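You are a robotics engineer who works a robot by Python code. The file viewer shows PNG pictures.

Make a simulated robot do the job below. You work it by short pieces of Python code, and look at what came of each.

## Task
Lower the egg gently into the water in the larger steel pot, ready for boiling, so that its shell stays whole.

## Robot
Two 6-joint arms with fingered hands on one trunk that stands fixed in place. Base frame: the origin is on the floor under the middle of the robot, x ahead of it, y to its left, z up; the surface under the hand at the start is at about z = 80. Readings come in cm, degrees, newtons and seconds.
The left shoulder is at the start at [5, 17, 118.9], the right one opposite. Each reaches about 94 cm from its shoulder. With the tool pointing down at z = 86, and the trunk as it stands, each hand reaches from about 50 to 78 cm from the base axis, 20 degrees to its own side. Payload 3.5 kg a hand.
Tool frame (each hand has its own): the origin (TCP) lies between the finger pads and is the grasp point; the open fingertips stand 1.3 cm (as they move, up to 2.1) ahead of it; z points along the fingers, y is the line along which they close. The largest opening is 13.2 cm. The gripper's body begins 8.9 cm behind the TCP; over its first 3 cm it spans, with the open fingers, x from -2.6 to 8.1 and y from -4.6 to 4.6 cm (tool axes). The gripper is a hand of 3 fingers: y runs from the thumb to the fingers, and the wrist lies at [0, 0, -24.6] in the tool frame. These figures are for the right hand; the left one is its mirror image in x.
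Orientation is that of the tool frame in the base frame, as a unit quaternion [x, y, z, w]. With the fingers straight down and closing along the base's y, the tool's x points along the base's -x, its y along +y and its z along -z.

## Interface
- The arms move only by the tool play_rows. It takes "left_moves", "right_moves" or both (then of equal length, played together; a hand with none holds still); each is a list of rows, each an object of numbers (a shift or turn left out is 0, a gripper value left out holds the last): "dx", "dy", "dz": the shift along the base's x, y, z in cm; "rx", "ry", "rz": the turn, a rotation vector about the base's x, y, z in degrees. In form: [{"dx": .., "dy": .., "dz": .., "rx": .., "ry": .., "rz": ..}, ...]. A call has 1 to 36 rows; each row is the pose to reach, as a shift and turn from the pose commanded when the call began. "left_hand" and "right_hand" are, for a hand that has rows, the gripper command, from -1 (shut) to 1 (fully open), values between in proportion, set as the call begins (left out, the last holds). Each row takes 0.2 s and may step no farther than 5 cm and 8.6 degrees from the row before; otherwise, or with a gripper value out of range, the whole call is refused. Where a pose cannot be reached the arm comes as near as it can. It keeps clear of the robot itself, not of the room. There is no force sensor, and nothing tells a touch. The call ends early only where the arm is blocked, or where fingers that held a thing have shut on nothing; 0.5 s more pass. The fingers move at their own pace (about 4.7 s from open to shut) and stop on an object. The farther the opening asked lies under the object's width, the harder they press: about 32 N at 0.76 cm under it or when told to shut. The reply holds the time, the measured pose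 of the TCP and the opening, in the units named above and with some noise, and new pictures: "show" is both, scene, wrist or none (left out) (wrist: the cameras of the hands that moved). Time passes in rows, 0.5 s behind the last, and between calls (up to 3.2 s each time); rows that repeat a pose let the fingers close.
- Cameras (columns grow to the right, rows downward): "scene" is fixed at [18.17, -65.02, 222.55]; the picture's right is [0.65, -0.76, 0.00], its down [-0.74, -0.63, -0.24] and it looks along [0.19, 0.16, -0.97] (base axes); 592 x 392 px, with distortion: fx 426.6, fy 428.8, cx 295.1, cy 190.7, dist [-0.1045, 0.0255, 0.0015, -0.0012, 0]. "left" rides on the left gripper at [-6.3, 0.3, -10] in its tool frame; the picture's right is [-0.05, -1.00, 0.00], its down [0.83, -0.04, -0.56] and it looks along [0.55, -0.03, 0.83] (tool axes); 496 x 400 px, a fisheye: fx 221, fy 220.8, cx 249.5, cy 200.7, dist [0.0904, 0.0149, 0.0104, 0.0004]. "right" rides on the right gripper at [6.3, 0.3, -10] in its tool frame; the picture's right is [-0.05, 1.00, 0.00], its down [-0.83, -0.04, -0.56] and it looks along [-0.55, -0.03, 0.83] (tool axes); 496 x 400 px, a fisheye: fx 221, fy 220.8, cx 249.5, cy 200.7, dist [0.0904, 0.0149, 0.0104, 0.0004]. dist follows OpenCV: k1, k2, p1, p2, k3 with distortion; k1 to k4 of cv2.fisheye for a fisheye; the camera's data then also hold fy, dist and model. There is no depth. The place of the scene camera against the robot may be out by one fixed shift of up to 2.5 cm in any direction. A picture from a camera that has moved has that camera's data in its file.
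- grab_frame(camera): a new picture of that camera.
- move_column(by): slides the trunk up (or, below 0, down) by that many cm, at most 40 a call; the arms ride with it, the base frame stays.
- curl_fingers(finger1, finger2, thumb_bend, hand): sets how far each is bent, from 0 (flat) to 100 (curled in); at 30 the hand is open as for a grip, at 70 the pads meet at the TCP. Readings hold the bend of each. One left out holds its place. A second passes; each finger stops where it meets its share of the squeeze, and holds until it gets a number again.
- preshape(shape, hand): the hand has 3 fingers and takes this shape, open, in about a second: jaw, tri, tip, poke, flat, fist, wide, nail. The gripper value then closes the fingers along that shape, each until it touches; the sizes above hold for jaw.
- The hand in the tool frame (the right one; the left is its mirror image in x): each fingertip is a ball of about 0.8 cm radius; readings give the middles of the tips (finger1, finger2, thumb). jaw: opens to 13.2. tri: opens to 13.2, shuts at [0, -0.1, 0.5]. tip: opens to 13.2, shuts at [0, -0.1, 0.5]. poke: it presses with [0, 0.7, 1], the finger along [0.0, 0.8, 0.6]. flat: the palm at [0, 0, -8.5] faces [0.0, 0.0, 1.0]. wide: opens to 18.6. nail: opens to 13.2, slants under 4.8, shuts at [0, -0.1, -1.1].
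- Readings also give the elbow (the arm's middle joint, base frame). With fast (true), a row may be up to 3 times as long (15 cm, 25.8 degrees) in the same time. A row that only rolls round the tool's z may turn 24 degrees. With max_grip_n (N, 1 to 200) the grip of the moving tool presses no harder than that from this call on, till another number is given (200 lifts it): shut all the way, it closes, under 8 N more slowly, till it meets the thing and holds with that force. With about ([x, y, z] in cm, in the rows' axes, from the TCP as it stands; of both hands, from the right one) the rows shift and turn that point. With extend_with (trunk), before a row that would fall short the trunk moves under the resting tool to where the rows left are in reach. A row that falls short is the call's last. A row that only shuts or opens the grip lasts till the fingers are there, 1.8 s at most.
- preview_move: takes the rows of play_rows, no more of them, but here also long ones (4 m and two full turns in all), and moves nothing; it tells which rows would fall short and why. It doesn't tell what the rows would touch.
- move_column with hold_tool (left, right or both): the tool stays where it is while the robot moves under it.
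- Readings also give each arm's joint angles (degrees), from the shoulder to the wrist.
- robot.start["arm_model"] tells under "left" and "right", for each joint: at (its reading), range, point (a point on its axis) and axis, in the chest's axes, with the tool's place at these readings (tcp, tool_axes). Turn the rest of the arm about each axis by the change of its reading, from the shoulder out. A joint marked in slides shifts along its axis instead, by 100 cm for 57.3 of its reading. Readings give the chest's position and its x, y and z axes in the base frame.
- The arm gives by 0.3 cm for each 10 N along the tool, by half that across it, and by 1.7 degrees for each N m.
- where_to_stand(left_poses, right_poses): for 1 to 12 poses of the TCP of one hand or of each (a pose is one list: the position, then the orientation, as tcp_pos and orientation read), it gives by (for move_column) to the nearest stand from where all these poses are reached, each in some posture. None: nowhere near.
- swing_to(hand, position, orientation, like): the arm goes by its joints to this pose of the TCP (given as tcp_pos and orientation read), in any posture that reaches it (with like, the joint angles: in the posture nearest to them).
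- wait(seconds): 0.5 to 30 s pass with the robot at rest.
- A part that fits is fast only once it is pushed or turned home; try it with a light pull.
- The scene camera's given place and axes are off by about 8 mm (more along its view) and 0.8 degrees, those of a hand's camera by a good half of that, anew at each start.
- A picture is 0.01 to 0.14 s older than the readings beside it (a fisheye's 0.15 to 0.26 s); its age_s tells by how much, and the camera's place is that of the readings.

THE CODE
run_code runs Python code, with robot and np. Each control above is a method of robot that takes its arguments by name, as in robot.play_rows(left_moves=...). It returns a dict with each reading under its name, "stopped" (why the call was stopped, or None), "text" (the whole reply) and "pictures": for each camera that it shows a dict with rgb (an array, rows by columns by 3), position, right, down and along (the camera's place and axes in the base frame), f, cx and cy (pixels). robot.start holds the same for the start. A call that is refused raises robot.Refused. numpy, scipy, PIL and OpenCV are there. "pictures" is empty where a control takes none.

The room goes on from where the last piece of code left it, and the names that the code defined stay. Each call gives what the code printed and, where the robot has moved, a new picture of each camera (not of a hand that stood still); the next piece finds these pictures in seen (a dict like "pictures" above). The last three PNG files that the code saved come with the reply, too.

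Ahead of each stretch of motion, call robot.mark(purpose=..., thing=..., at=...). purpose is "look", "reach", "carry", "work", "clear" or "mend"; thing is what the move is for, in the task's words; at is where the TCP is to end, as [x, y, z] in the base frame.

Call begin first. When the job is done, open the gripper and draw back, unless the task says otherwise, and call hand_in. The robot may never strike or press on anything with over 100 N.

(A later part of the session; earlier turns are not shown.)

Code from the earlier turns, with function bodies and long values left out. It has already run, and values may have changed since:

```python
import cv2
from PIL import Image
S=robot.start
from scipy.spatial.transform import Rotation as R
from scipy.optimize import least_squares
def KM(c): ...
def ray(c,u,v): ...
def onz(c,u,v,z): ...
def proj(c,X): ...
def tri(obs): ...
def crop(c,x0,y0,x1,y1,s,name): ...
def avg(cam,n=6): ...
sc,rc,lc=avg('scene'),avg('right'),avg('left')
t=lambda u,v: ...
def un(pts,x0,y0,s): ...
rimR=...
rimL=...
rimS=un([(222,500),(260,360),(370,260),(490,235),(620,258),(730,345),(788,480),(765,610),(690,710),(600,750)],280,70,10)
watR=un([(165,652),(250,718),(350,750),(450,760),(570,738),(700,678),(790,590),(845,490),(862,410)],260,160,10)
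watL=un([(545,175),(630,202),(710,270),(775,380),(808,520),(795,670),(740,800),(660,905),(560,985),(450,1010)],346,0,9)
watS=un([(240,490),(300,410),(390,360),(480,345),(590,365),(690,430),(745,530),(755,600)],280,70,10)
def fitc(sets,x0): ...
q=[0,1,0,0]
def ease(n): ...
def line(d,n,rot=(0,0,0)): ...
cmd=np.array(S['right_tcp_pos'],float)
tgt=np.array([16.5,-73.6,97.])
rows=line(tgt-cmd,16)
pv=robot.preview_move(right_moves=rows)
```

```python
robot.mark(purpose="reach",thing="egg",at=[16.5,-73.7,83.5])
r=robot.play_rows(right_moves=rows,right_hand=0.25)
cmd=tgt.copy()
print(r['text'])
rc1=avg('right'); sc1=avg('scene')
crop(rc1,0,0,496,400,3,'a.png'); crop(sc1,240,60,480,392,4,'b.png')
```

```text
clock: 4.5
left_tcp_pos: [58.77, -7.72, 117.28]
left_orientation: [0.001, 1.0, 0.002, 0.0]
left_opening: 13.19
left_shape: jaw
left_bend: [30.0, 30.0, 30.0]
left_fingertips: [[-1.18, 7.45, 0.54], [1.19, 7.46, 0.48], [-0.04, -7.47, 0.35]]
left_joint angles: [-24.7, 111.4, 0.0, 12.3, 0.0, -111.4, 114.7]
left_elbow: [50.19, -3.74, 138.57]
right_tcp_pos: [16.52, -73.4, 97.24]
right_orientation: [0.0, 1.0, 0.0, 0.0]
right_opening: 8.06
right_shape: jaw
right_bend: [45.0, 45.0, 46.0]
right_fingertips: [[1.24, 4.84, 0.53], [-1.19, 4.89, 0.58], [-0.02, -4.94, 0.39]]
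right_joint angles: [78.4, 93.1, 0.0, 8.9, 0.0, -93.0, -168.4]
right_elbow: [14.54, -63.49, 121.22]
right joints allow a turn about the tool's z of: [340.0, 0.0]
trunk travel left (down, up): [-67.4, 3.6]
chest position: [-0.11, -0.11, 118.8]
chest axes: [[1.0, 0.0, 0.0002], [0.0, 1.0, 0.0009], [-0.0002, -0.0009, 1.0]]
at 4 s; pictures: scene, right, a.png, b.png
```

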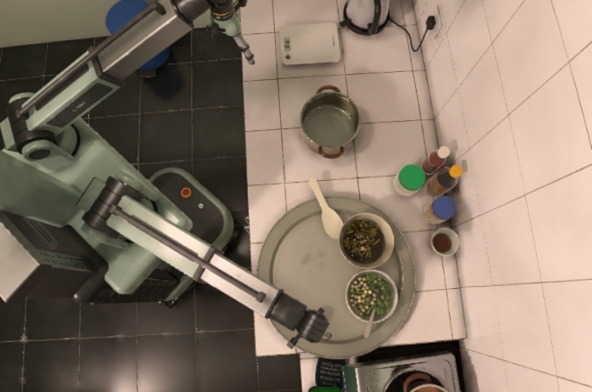

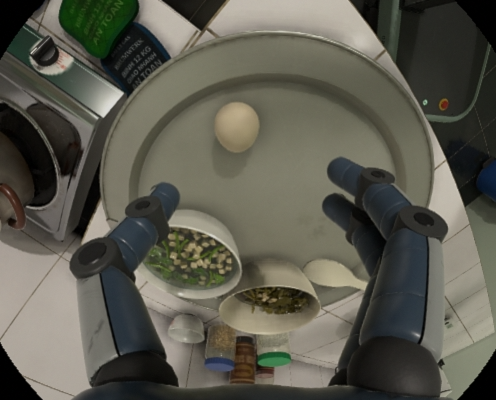

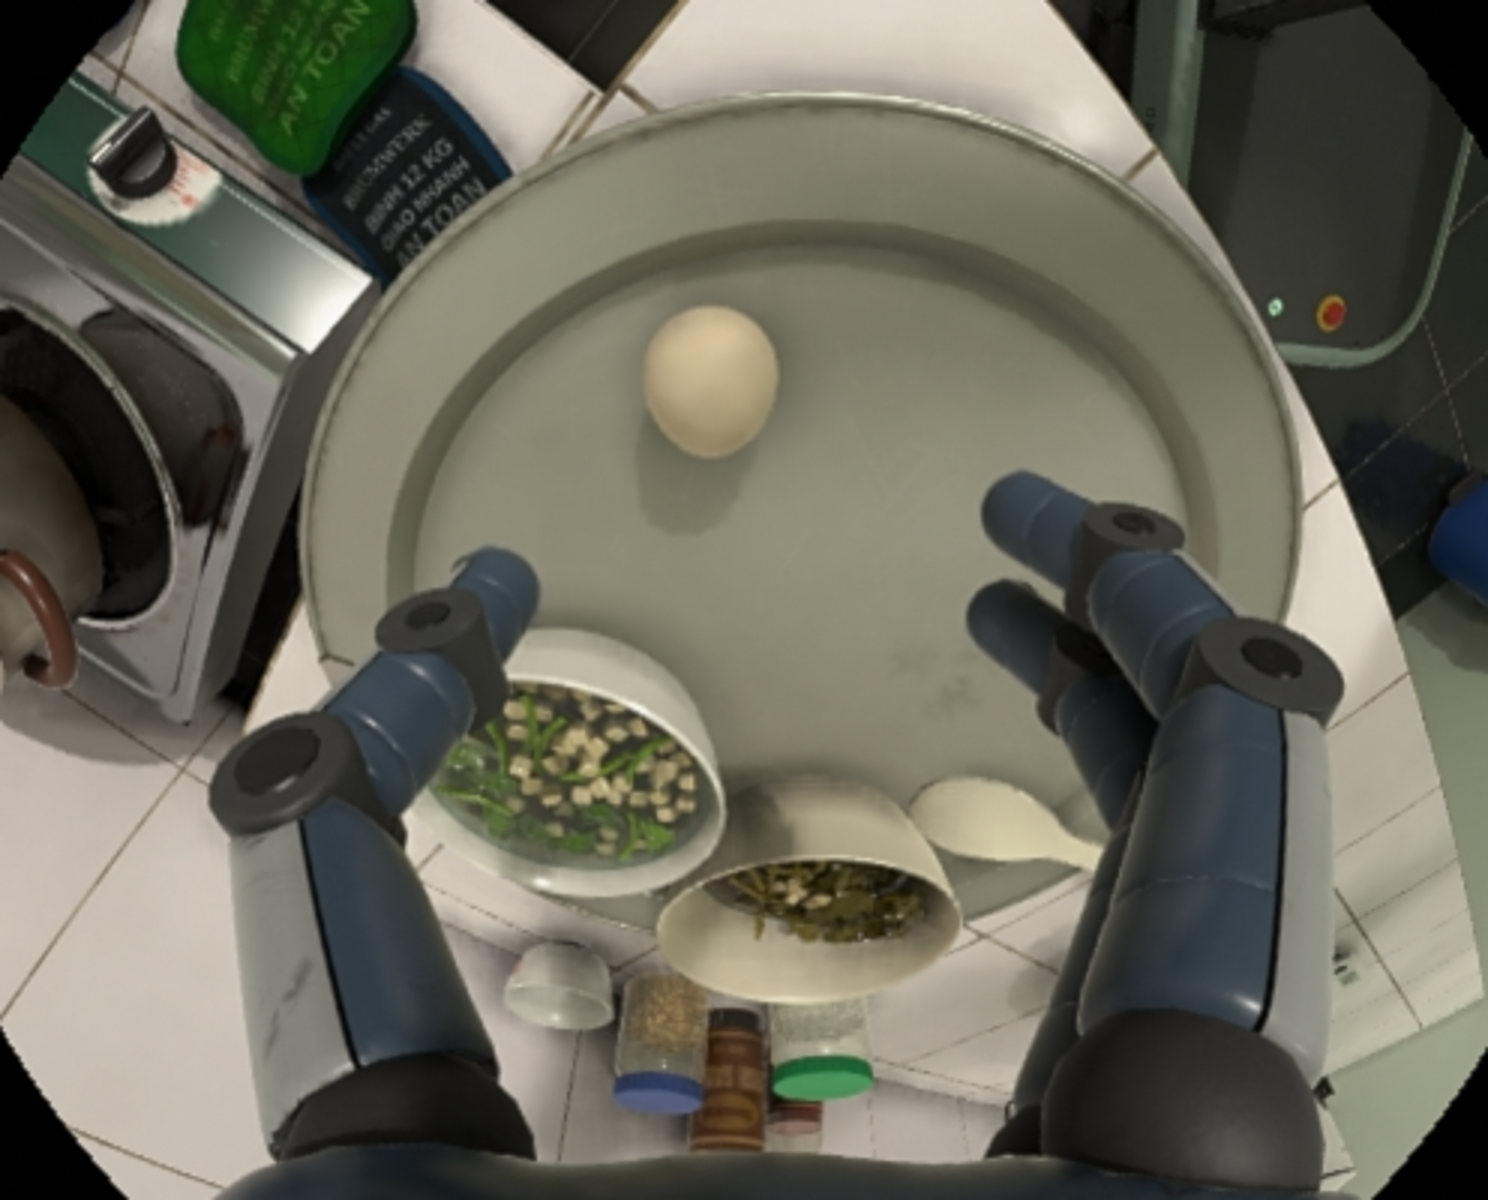

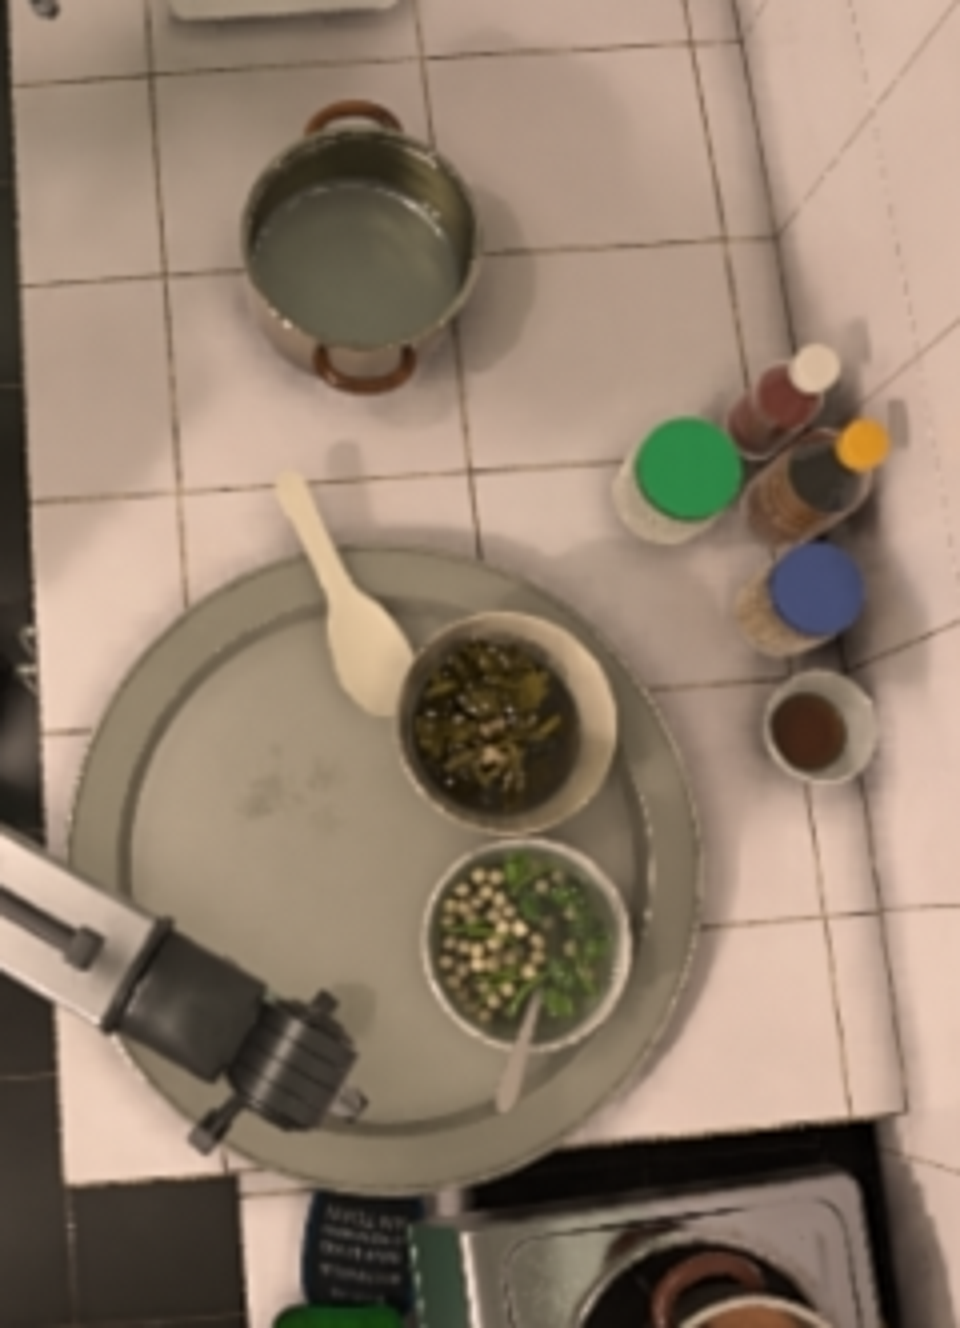

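```python
im=rc1['rgb'].astype(float)
x0,y0=200,90
sub=cv2.resize(im[y0:y0+75,x0:x0+75],None,fx=12,fy=12,interpolation=cv2.INTER_CUBIC)
ch=(sub[...,0]-sub[...,1])/sub.sum(2)
m=(cv2.GaussianBlur(ch,(0,0),6)>0.018).astype(np.uint8)
cn=max(cv2.findContours(m,cv2.RETR_EXTERNAL,cv2.CHAIN_APPROX_NONE)[0],key=cv2.contourArea)[:,0]
v=np.clip(sub,0,255).astype(np.uint8).copy(); cv2.polylines(v,[cn],True,(255,0,0),1); Image.fromarray(v).save('a.png')
eg1=un(cn[::20],x0,y0,12)
D=np.array([ray(rc1,*p) for p in eg1])
for z in (82.5,83,83.5):
    Q=np.array([onz(rc1,*p,z) for p in eg1]); print(z,Q.min(0).round(2),Q.max(0).round(2),cv2.fitEllipse(Q[:,:2].astype(np.float32)))
cu=np.mean(eg1,0); print(cu)
print(tri([(rc1,*cu),(lc,*t(1289,757))]))
print('stain',tri([(rc1,*t(957,690)),(rc,*t(575,72))]), tri([(rc1,*t(957,690)),(rc,*t(543,165))]))
print('green',tri([(rc1,*t(822,1082)),(rc,*t(526,712))]))
h=un([(690,1265)],240,60,4)[0]
print('stove handle',tri([(rc1,*t(50,600)),(sc1,*h)]))
# fingertips overlay
def tool(r): return np.array(r['right_tcp_pos']),R.from_quat(r['right_orientation'])
p,Rr=tool(r)
v=cv2.resize(rc1['rgb'],None,fx=3,fy=3,interpolation=cv2.INTER_CUBIC)
for f in r['right_fingertips']:
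    X=p+Rr.apply(f); u=proj(rc1,X)[0]*3+1; cv2.circle(v,tuple(u.round().astype(int)),int(0.8/np.linalg.norm(X-rc1['position'])*221*3),(255,0,0),1)
Image.fromarray(v).save('b.png')
crop(sc1,390,365,460,392,16,'c.png')
```

```text
82.5 [ 13.8  -77.75  82.5 ] [ 19.86 -72.57  82.5 ] ((16.75326919555664, -75.19236755371094), (5.121454238891602, 6.041861534118652), 80.43694305419922)
83 [ 13.73 -77.66  83.  ] [ 19.66 -72.59  83.  ] ((16.623146057128906, -75.15409088134766), (5.017864227294922, 5.919656276702881), 80.43701171875)
83.5 [ 13.66 -77.57  83.5 ] [ 19.47 -72.6   83.5 ] ((16.493022918701172, -75.1158218383789), (4.914273738861084, 5.797451019287109), 80.4369125366211)
[236.1984127  125.75992063]
(array([ 16.36186443, -74.96380176,  82.61346189]), [np.float64(0.275983454726152), np.float64(0.27598345472615793)])
stain (array([ 30.91822398, -62.01769   ,  82.7956933 ]), [np.float64(2.46422032502032), np.float64(2.4642203250203005)]) (array([ 34.68770321, -63.11410331,  80.19692925]), [np.float64(0.03213896456047798), np.float64(0.032138964560488516)])
green (array([ 73.22216478, -70.10693399,  88.35932758]), [np.float64(0.13061096654327292), np.float64(0.13061096654324947)])
stove handle (array([  22.58047389, -107.42948923,   87.28692452]), [np.float64(0.9377131836831466), np.float64(0.9377131836831586)])
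at 4 s; pictures: a.png, b.png, c.png
```

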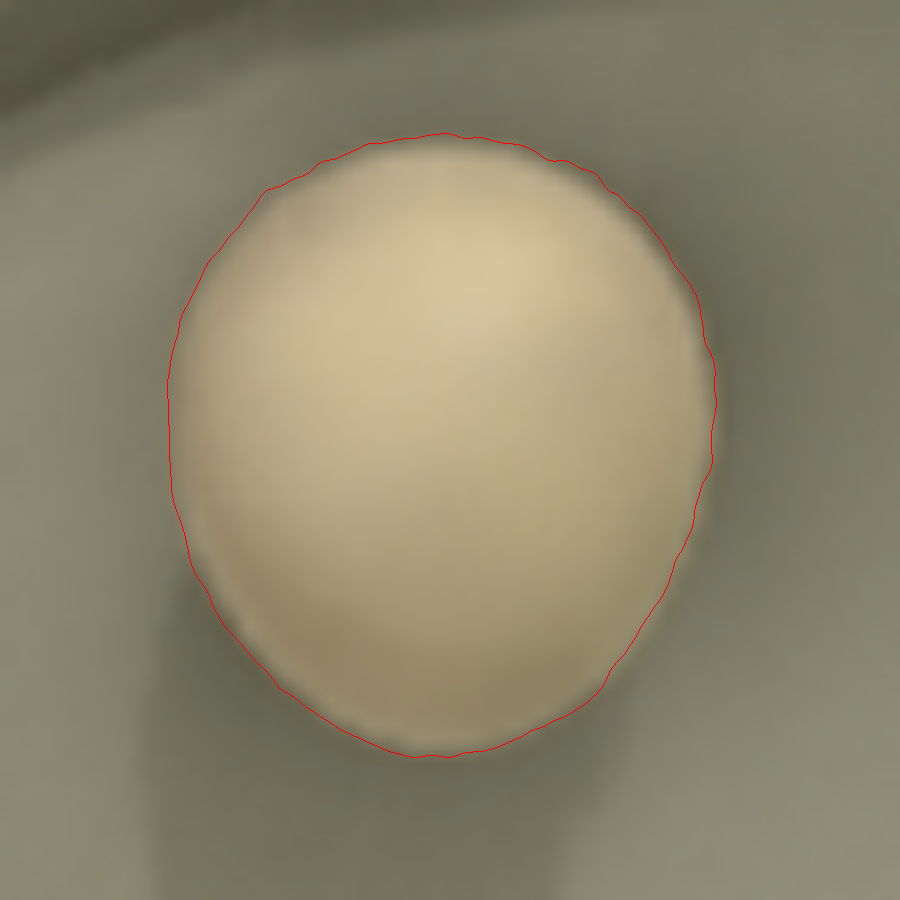

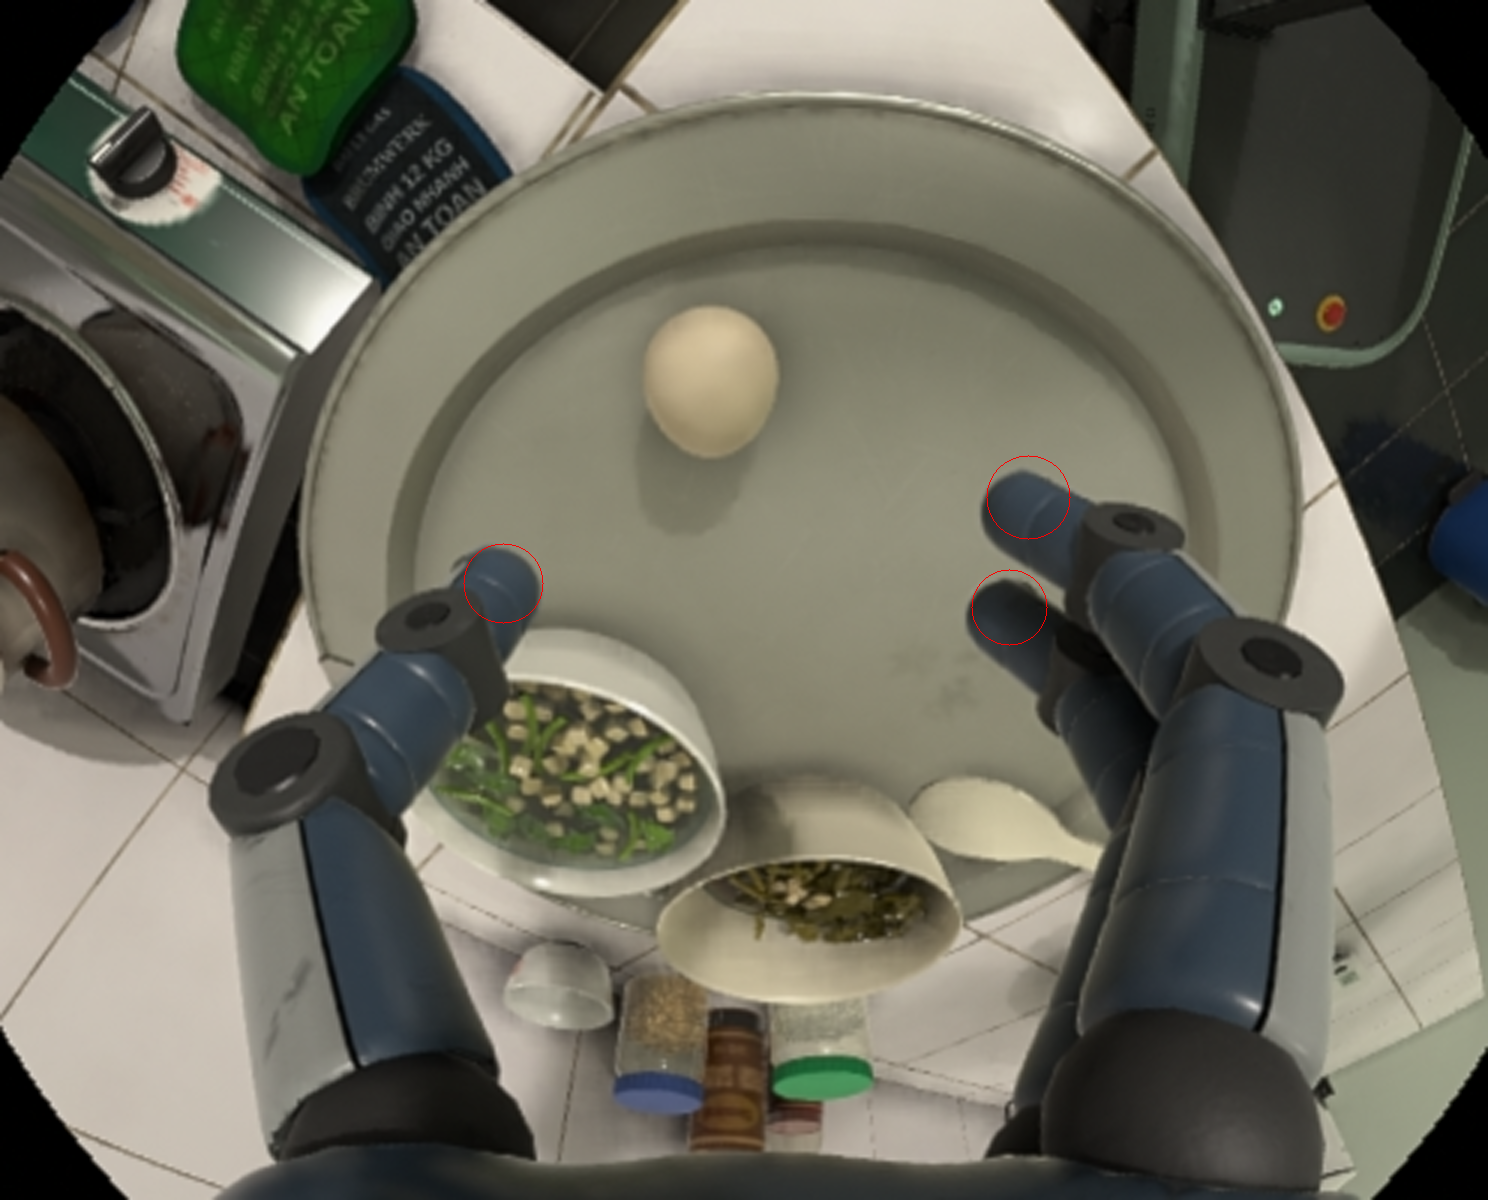

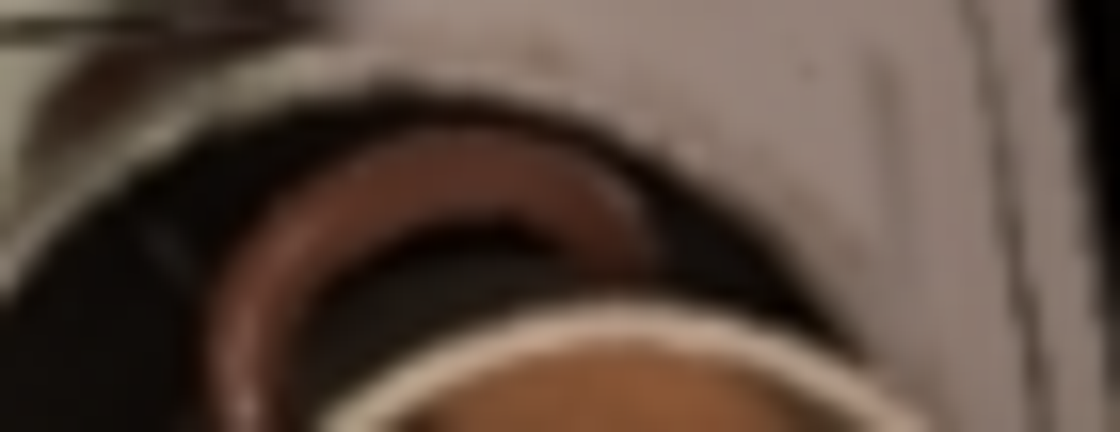

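```python
T=lambda L:[t(*p) for p in L]
in1=T([(415,570),(435,480),(490,390),(570,320),(680,265),(830,245),(960,270),(1080,340),(1160,430),(1186,510)])
out1=T([(388,570),(405,470),(470,365),(560,292),(680,238),(830,220),(970,245),(1100,315),(1190,420),(1218,540)])
in0=T([(168,70),(175,10),(715,20),(738,110),(735,200),(712,270),(690,310)])
out0=T([(143,90),(152,10),(745,20),(768,110),(765,210),(745,280),(718,330)])
print(fitc([(rc1,in1),(rc,in0)],[34,-68,80,21]))
print(fitc([(rc1,out1),(rc,out0)],[34,-68,80,21]))
for z in (80.3,): print(np.array([onz(rc1,*p,z) for p in in1]).round(1))
print(np.array([onz(rc1,*p,82) for p in out1]).round(1))
Q=np.array([onz(rc1,*p,82.6) for p in eg1]); print(Q[:,:2].round(2).tolist())
```

```text
(array([ 32.91, -71.37,  80.41,  20.84]), np.float64(0.15))
(array([ 33.7 , -71.35,  80.91,  22.63]), np.float64(0.14))
[[ 25.4 -91.   80.3]
 [ 20.7 -88.4  80.3]
 [ 16.9 -84.7  80.3]
 [ 14.3 -80.7  80.3]
 [ 12.6 -76.1  80.3]
 [ 12.1 -70.4  80.3]
 [ 13.  -65.3  80.3]
 [ 15.7 -59.8  80.3]
 [ 19.7 -55.   80.3]
 [ 23.8 -52.4  80.3]]
[[ 24.4 -91.3  82. ]
 [ 19.5 -88.7  82. ]
 [ 15.4 -84.6  82. ]
 [ 13.  -80.5  82. ]
 [ 11.5 -75.9  82. ]
 [ 11.1 -70.6  82. ]
 [ 12.  -65.5  82. ]
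 [ 14.4 -60.   82. ]
 [ 18.6 -54.8  82. ]
 [ 24.6 -51.4  82. ]]
[[13.79, -74.95], [13.81, -75.13], [13.82, -75.31], [13.84, -75.49], [13.86, -75.67], [13.93, -75.86], [13.97, -76.04], [14.09, -76.23], [14.16, -76.42], [14.24, -76.61], [14.41, -76.76], [14.58, -76.93], [14.76, -77.09], [14.93, -77.22], [15.11, -77.34], [15.29, -77.45], [15.47, -77.51], [15.66, -77.59], [15.84, -77.64], [16.03, -77.67], [16.22, -77.68], [16.42, -77.69], [16.61, -77.72], [16.8, -77.73], [17.0, -77.73], [17.2, -77.7], [17.4, -77.66], [17.6, -77.64], [17.81, -77.59], [18.02, -77.49], [18.22, -77.43], [18.44, -77.3], [18.65, -77.15], [18.86, -76.99], [19.04, -76.85], [19.21, -76.67], [19.36, -76.49], [19.5, -76.3], [19.6, -76.12], [19.71, -75.93], [19.78, -75.74], [19.78, -75.54], [19.82, -75.34], [19.77, -75.14], [19.76, -74.94], [19.7, -74.74], [19.61, -74.54], [19.53, -74.34], [19.44, -74.14], [19.32, -73.93], [19.14, -73.76], [18.94, -73.63], [18.74, -73.48], [18.54, -73.36], [18.35, -73.21], [18.15, -73.09], [17.96, -73.02], [17.76, -72.92], [17.57, -72.83], [17.37, -72.79], [17.18, -72.73], [16.99, -72.64], [16.8, -72.63], [16.61, -72.62], [16.42, -72.58], [16.23, -72.59], [16.04, -72.58], [15.84, -72.66], [15.66, -72.68], [15.47, -72.7], [15.28, -72.78], [15.09, -72.91], [14.9, -73.0], [14.71, -73.14], [14.55, -73.3], [14.39, -73.46], [14.22, -73.59], [14.13, -73.77], [14.1, -73.95], [14.0, -74.12], [13.92, -74.29], [13.89, -74.47], [13.84, -74.65], [13.81, -74.82]]
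at 4 s; pictures: none, as the robot has not moved
```

```python
off=Rr.inv().apply(rc1['position']-p); print(off, rc1['position'])
d=np.array([16.4,-75.1,88.3])-p
r=robot.play_rows(right_moves=line(d,7,(0,0,-7)),right_hand=0.1)
print(r['text'])
rc2=avg('right')
crop(rc2,0,0,496,400,3,'a.png')
```

```text
[ 6.2   0.1  -9.98] [ 10.32 -73.3  107.22]
clock: 6.2
left_tcp_pos: [58.77, -7.73, 117.28]
left_orientation: [0.001, 1.0, 0.002, 0.0]
left_opening: 13.19
left_shape: jaw
left_bend: [30.0, 30.0, 30.0]
left_fingertips: [[-1.18, 7.45, 0.54], [1.19, 7.46, 0.48], [-0.04, -7.47, 0.35]]
left_joint angles: [-24.7, 111.4, 0.0, 12.3, 0.0, -111.4, 114.7]
left_elbow: [50.19, -3.74, 138.57]
right_tcp_pos: [16.45, -75.17, 88.32]
right_orientation: [0.062, 0.998, 0.001, 0.0]
right_opening: 7.22
right_shape: jaw
right_bend: [48.0, 48.0, 48.0]
right_fingertips: [[1.18, 4.38, 0.49], [-1.19, 4.37, 0.43], [-0.07, -4.46, 0.34]]
right_joint angles: [78.8, 84.4, 0.0, 10.0, 0.0, -84.4, -161.7]
right_elbow: [14.37, -65.2, 114.09]
right joints allow a turn about the tool's z of: [330.0, -10.0]
trunk travel left (down, up): [-67.4, 3.6]
chest position: [-0.11, -0.12, 118.8]
chest axes: [[1.0, 0.0, 0.0002], [0.0, 1.0, 0.001], [-0.0002, -0.001, 1.0]]
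at 6 s; pictures: scene, right, a.png
```

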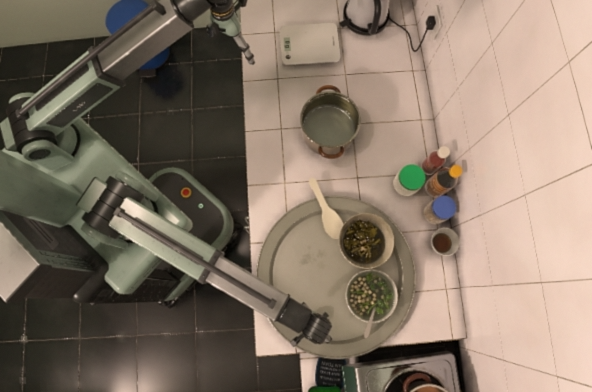

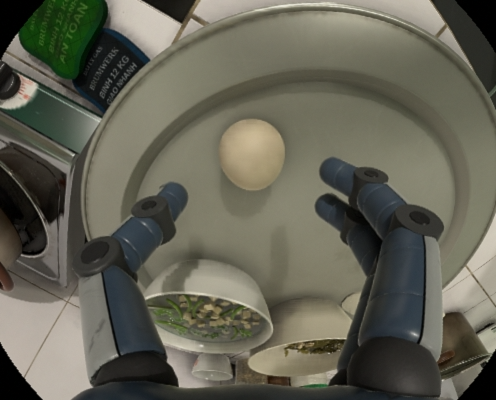

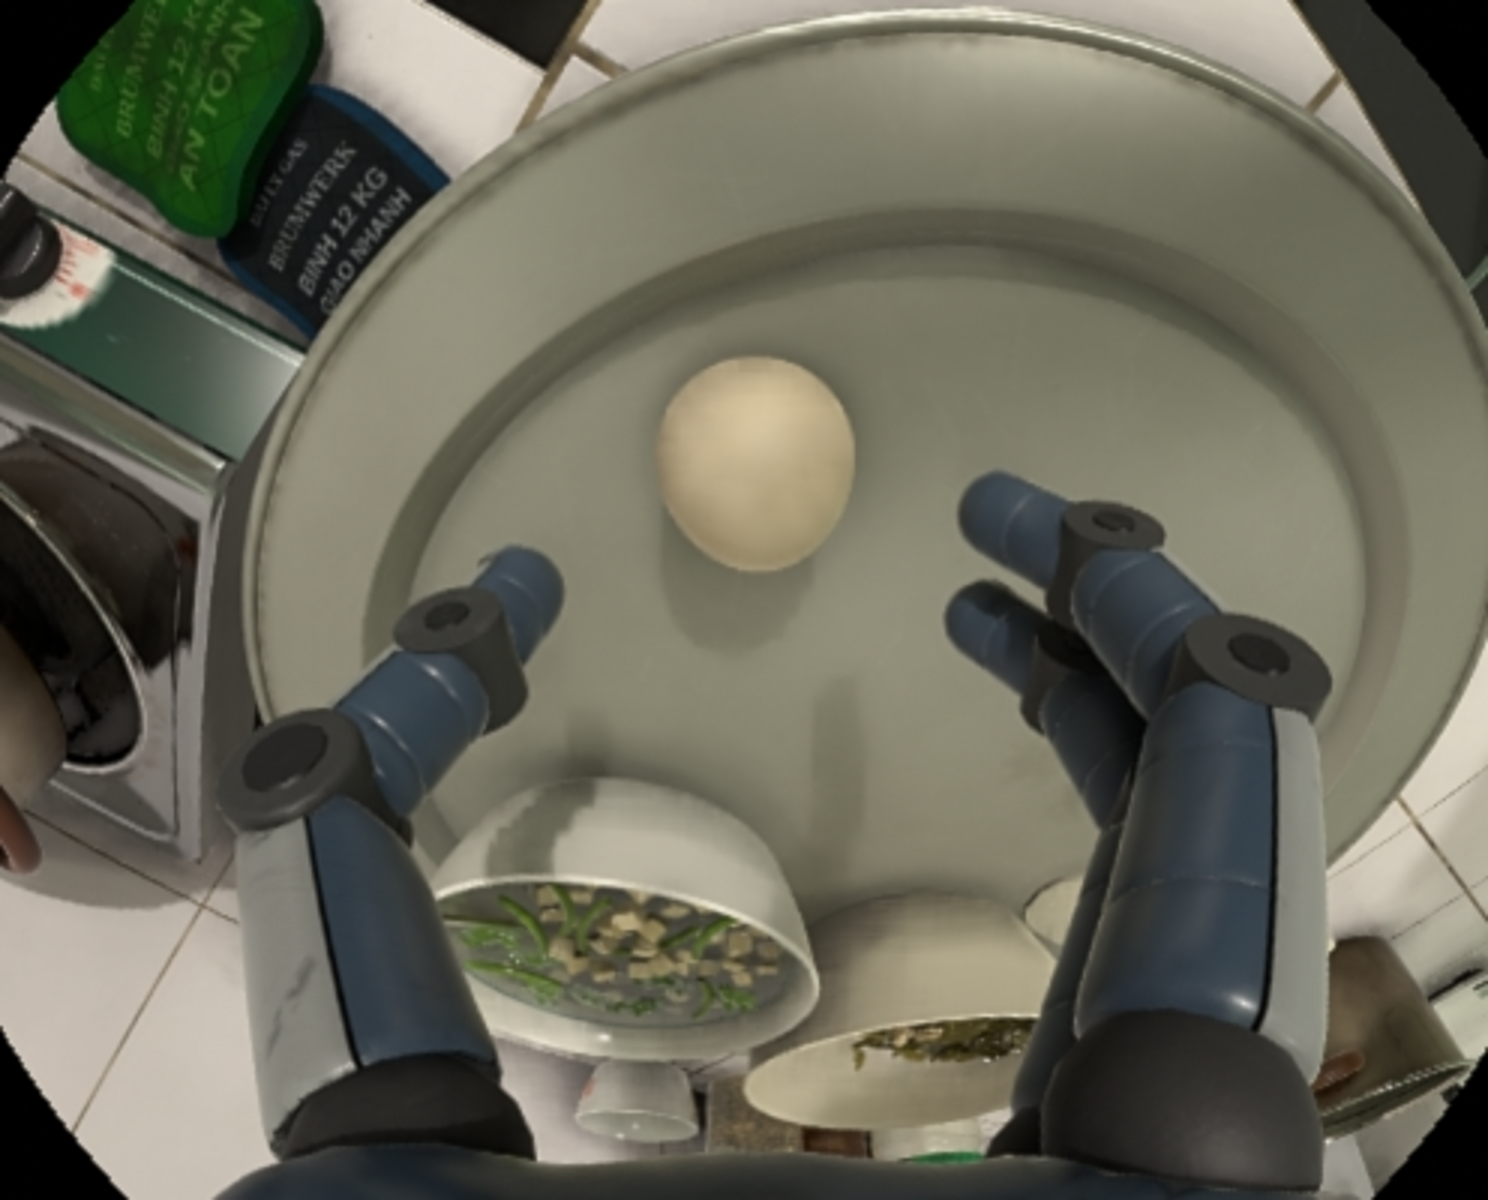

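```python
from scipy.ndimage import map_coordinates, gaussian_filter
def outline(c,cu,rmin,rmax,angs=None):
    im=c['rgb'].astype(float); g=gaussian_filter(1.5*im[...,0]-0.8*im[...,1],0.6)
    out=[]
    for a in (np.radians(np.arange(0,360,8)) if angs is None else np.radians(angs)):
        rr=np.arange(rmin,rmax,0.1); v=map_coordinates(g,[cu[1]+rr*np.sin(a),cu[0]+rr*np.cos(a)],order=3)
        k=np.argmin(np.gradient(v)); out.append((cu[0]+rr[k]*np.cos(a),cu[1]+rr[k]*np.sin(a)))
    return out
o1=outline(rc1,(236.3,126),18,30); o2=outline(rc2,t(756,462),27,42)
def eggres(p,sets):
    C=p[:3]; ax=np.array([np.cos(p[3])*np.cos(p[7]),np.sin(p[3])*np.cos(p[7]),np.sin(p[7])]); b,a1,a2=p[4:7]
    out=[]
    for c,D in sets:
        L=np.linalg.norm(C-c['position']); s=np.linspace(L-4,L+4,161)
        X=c['position']+D[:,None,:]*s[None,:,None]-C
        u=X@ax; rr2=(X**2).sum(2)-u**2
        F=np.sqrt(rr2/b**2+(u/np.where(u>0,a2,a1))**2).min(1)
        out+=list((F-1)*b)
    out.append(p[7]*1.0)
    return out
sets=[(c,np.array([ray(c,*q) for q in o])) for c,o in ((rc1,o1),(rc2,o2))]
s=least_squares(eggres,[16.4,-75.1,82.6,-0.1,2.4,2.6,3.2,0],args=(sets,),loss='soft_l1',f_scale=0.05,diff_step=1e-4)
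print(s.x.round(3),np.std(s.fun)); egg=s.x
v=cv2.resize(rc2['rgb'],None,fx=3,fy=3,interpolation=cv2.INTER_CUBIC)
for q in o2: cv2.circle(v,(int(q[0]*3+1.5),int(q[1]*3+1.5)),1,(255,0,0),-1)
p,Rr=tool(r)
for f in r['right_fingertips']:
    X=p+Rr.apply(f); u=proj(rc2,X)[0]*3+1; cv2.circle(v,tuple(u.round().astype(int)),int(0.8/np.linalg.norm(X-rc2['position'])*221*3),(255,0,0),1)
crop(v,400,300,1100,750,2,'a.png')
print(Rr.inv().apply(egg[:3]-p))
```

```text
[ 1.6788e+01 -7.5223e+01  8.1067e+01 -1.0200e-01  2.6650e+00  2.6680e+00
  3.3730e+00 -1.0000e-03] 0.027751833568967932
[-0.34286519 -0.02483809  7.25285019]
at 6 s; pictures: a.png
```

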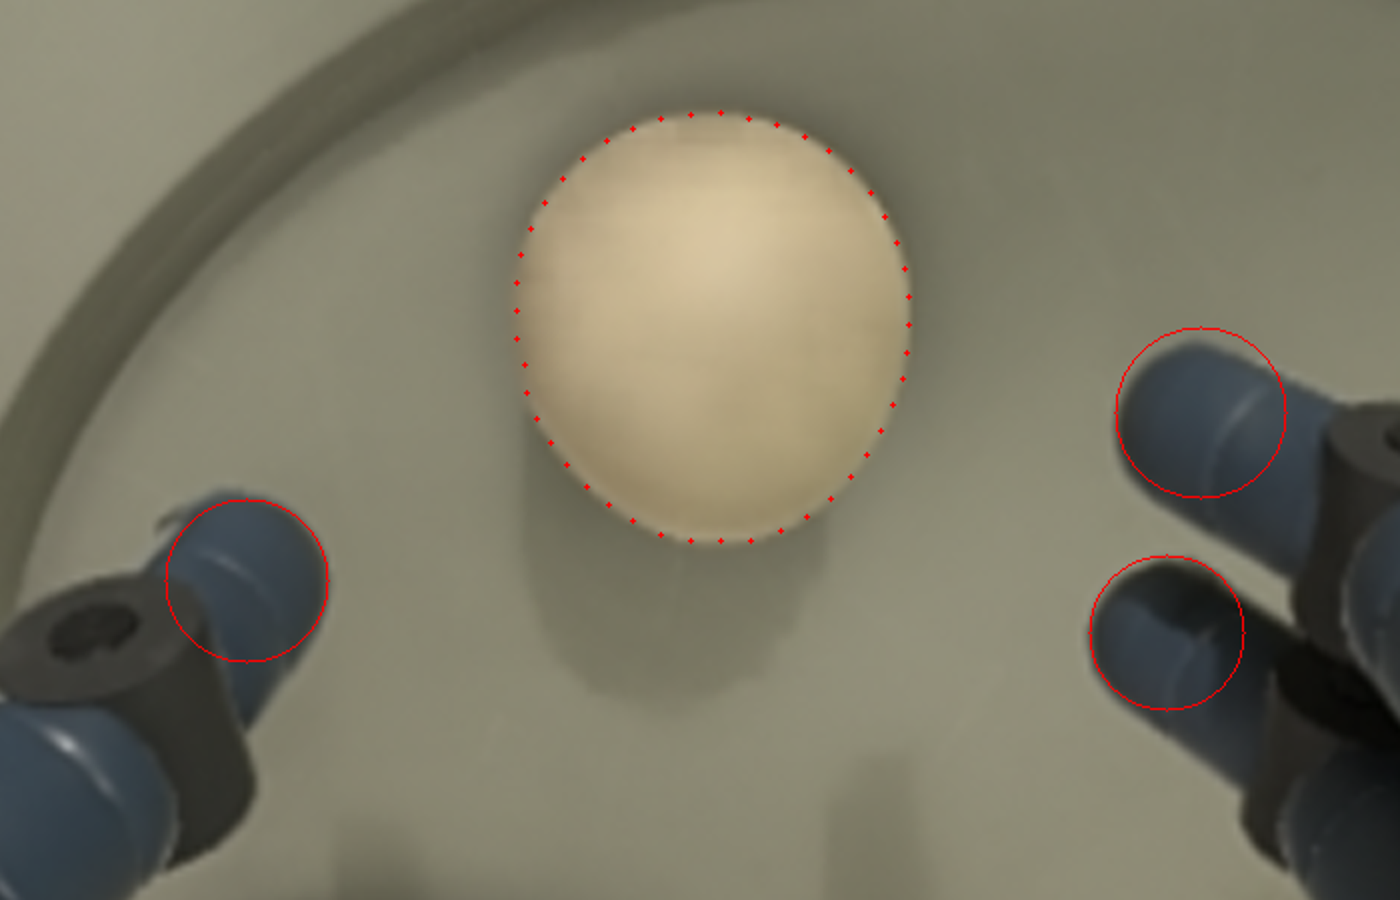

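```python
g=robot.grab_frame(camera='right'); print({k:v for k,v in g.items() if k!='pictures'})
rc2b=avg('right'); lc2=avg('left')
print(rc2['position'],rc2b['position'],seen['right']['position'],rc2['along'],rc2b['along'])
o2b=outline(rc2b,t(756,462),27,42)
for o in (o1,o2,o2b): print(cv2.fitEllipse(np.array(o,np.float32)))
crop(lc2,396,210,496,330,10,'a.png')
v=cv2.resize(rc1['rgb'],None,fx=3,fy=3,interpolation=cv2.INTER_CUBIC)
for q in o1: cv2.circle(v,(int(q[0]*3+1.5),int(q[1]*3+1.5)),1,(255,0,0),-1)
crop(v,600,270,830,500,3,'b.png')
```

```text
{'stopped': None, 'text': 'taken', 'taken': ''}
[ 10.25 -74.22  98.25] [ 10.25 -74.22  98.25] [ 10.25 -74.22  98.25] [ 0.547  -0.0975 -0.8315] [ 0.547  -0.0975 -0.8315]
((236.3817596435547, 126.33583068847656), (44.5330810546875, 50.356727600097656), 0.7709555625915527)
((251.6018829345703, 153.6615753173828), (65.72193145751953, 71.74835205078125), 175.33851623535156)
((251.57797241210938, 153.66671752929688), (65.76025390625, 71.74864196777344), 174.9649658203125)
at 6 s; pictures: a.png, b.png
```

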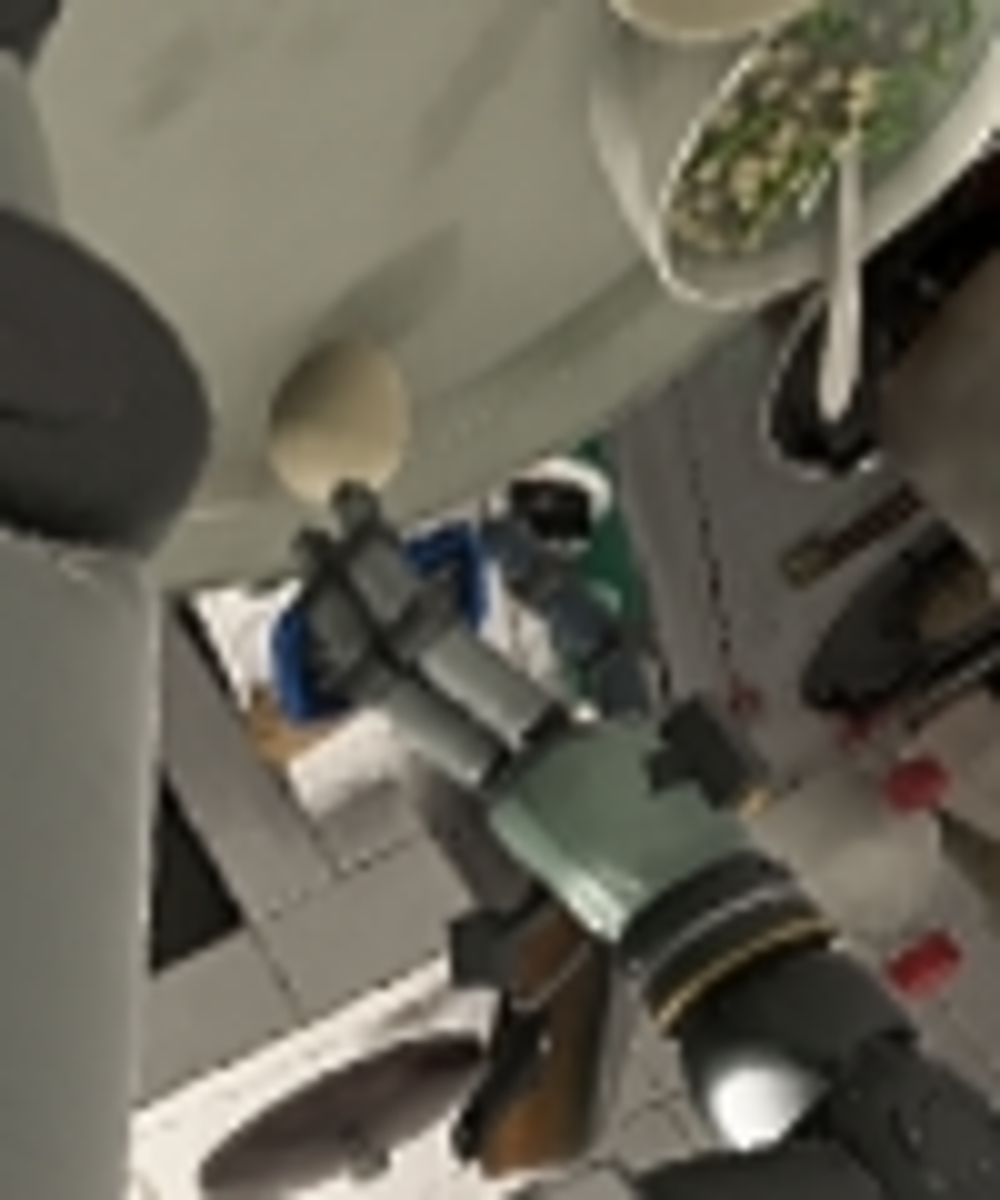

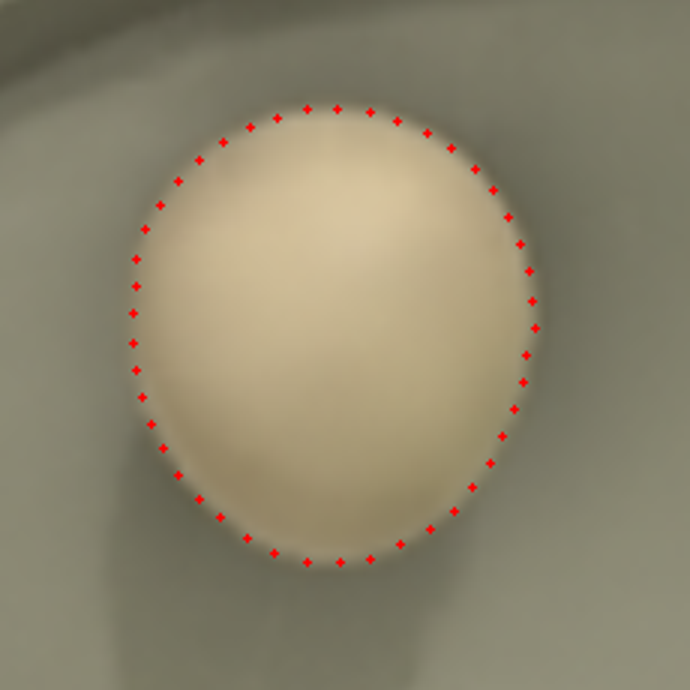

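```python
tips=[p+Rr.apply(f) for f in r['right_fingertips']]
pp=(proj(lc2,tips)-[396,210]+.5)*10-.5; print(pp)
dl=(np.array([[310,547],[352,499]])-pp[:2]).mean(0); print(dl)
e=un([np.array([340,422])-dl],396,210,10)[0]
print(tri([(lc2,*e),(rc2,251.6,153.66),(rc1,236.38,126.33)]))
print(onz(rc2,251.6,152,82.7))
```

```text
[[324.59012264 554.02694833]
 [367.23031279 507.53691301]
 [509.79031743 539.43780144]]
[-14.91021771  -7.78193067]
(array([ 16.49751373, -75.18800631,  82.84661949]), [np.float64(0.17110072472382434), np.float64(0.2081255858361883), np.float64(0.10642077902531231)])
[ 16.20632397 -75.12125497  82.7       ]
at 6 s; pictures: none, as the robot has not moved
```

```python
robot.mark(purpose="reach",thing="egg",at=[16.35,-75.15,82.8])
r=robot.play_rows(right_moves=line([-0.1,0.02,-5.5],6))
print(r['right_tcp_pos'],r['stopped'])
if r['stopped'] is None:
    r=robot.play_rows(right_moves=[{}],right_hand=-1,max_grip_n=5)
print(r['text'])
```

```text
[16.45, -75.08, 82.81] None
clock: 9.7
left_tcp_pos: [58.77, -7.73, 117.29]
left_orientation: [0.001, 1.0, 0.002, 0.0]
left_opening: 13.19
left_shape: jaw
left_bend: [30.0, 30.0, 30.0]
left_fingertips: [[-1.18, 7.45, 0.54], [1.19, 7.46, 0.48], [-0.04, -7.47, 0.35]]
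left_joint angles: [-24.7, 111.4, 0.0, 12.3, 0.0, -111.4, 114.7]
left_elbow: [50.19, -3.74, 138.57]
right_tcp_pos: [16.45, -75.07, 82.76]
right_orientation: [0.062, 0.998, 0.001, 0.0]
right_opening: 4.25
right_shape: jaw
right_bend: [57.0, 57.0, 57.0]
right_fingertips: [[1.1, 2.87, 0.46], [-1.23, 2.96, 0.5], [-0.01, -2.98, 0.41]]
right_joint angles: [78.9, 79.1, 0.0, 10.4, 0.0, -79.1, -161.8]
right_elbow: [14.62, -65.3, 109.31]
right joints allow a turn about the tool's z of: [330.0, -10.0]
trunk travel left (down, up): [-67.4, 3.6]
chest position: [-0.1, -0.12, 118.8]
chest axes: [[1.0, 0.0, 0.0002], [0.0, 1.0, 0.001], [-0.0002, -0.001, 1.0]]
at 10 s; pictures: scene, right
```

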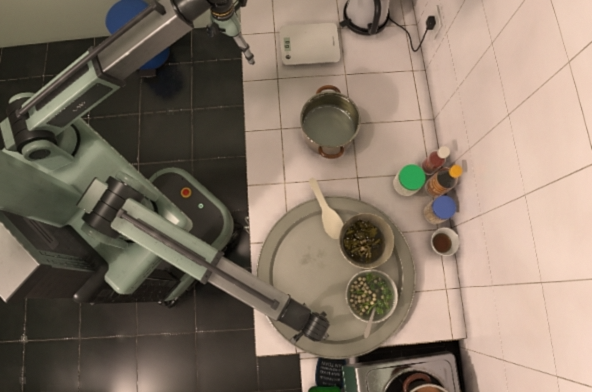

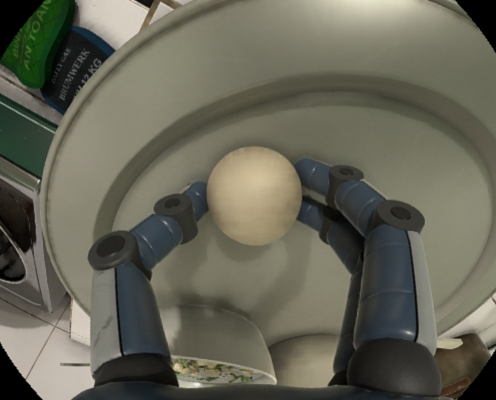

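```python
rc3=avg('right'); r3=r
p,Rr=tool(r)
o3=outline(rc3,(254,196),40,58)
print(cv2.fitEllipse(np.array(o3,np.float32)))
sets=[(c,np.array([ray(c,*q) for q in o])) for c,o in ((rc1,o1),(rc2,o2),(rc3,o3))]
def res2(x):
    ss=[]
    for i,(c,D) in enumerate(sets):
        c=dict(c)
        if i<2: c['position']=c['position']+np.array([x[8+2*i],x[9+2*i],0])
        ss.append((c,D))
    return eggres(x[:8]+np.array([16.3,-75.1,82.7,-0.1,2.4,2.6,3.2,0]),ss)+list(x[8:]*0.1)
s=least_squares(lambda x:res2(x-1),np.ones(12),diff_step=1e-3)
egg=s.x[:8]-1+np.array([16.3,-75.1,82.7,-0.1,2.4,2.6,3.2,0]); print(egg.round(3),(s.x[8:]-1).round(2),np.std(s.fun))
print(Rr.inv().apply(egg[:3]-p))
crop(rc3,150,110,370,290,6,'a.png')
crop(avg('left'),396,210,496,330,10,'b.png')
```

```text
((254.10728454589844, 194.977294921875), (94.82170104980469, 99.14582824707031), 171.515380859375)
[ 1.6253e+01 -7.4818e+01  8.2684e+01 -1.0000e-01  2.4700e+00  2.4500e+00
  3.1520e+00 -6.1000e-02] [-0.14  0.29  0.09  0.31] 0.032801045786549
[0.22677933 0.22590547 0.07598761]
at 10 s; pictures: a.png, b.png
```

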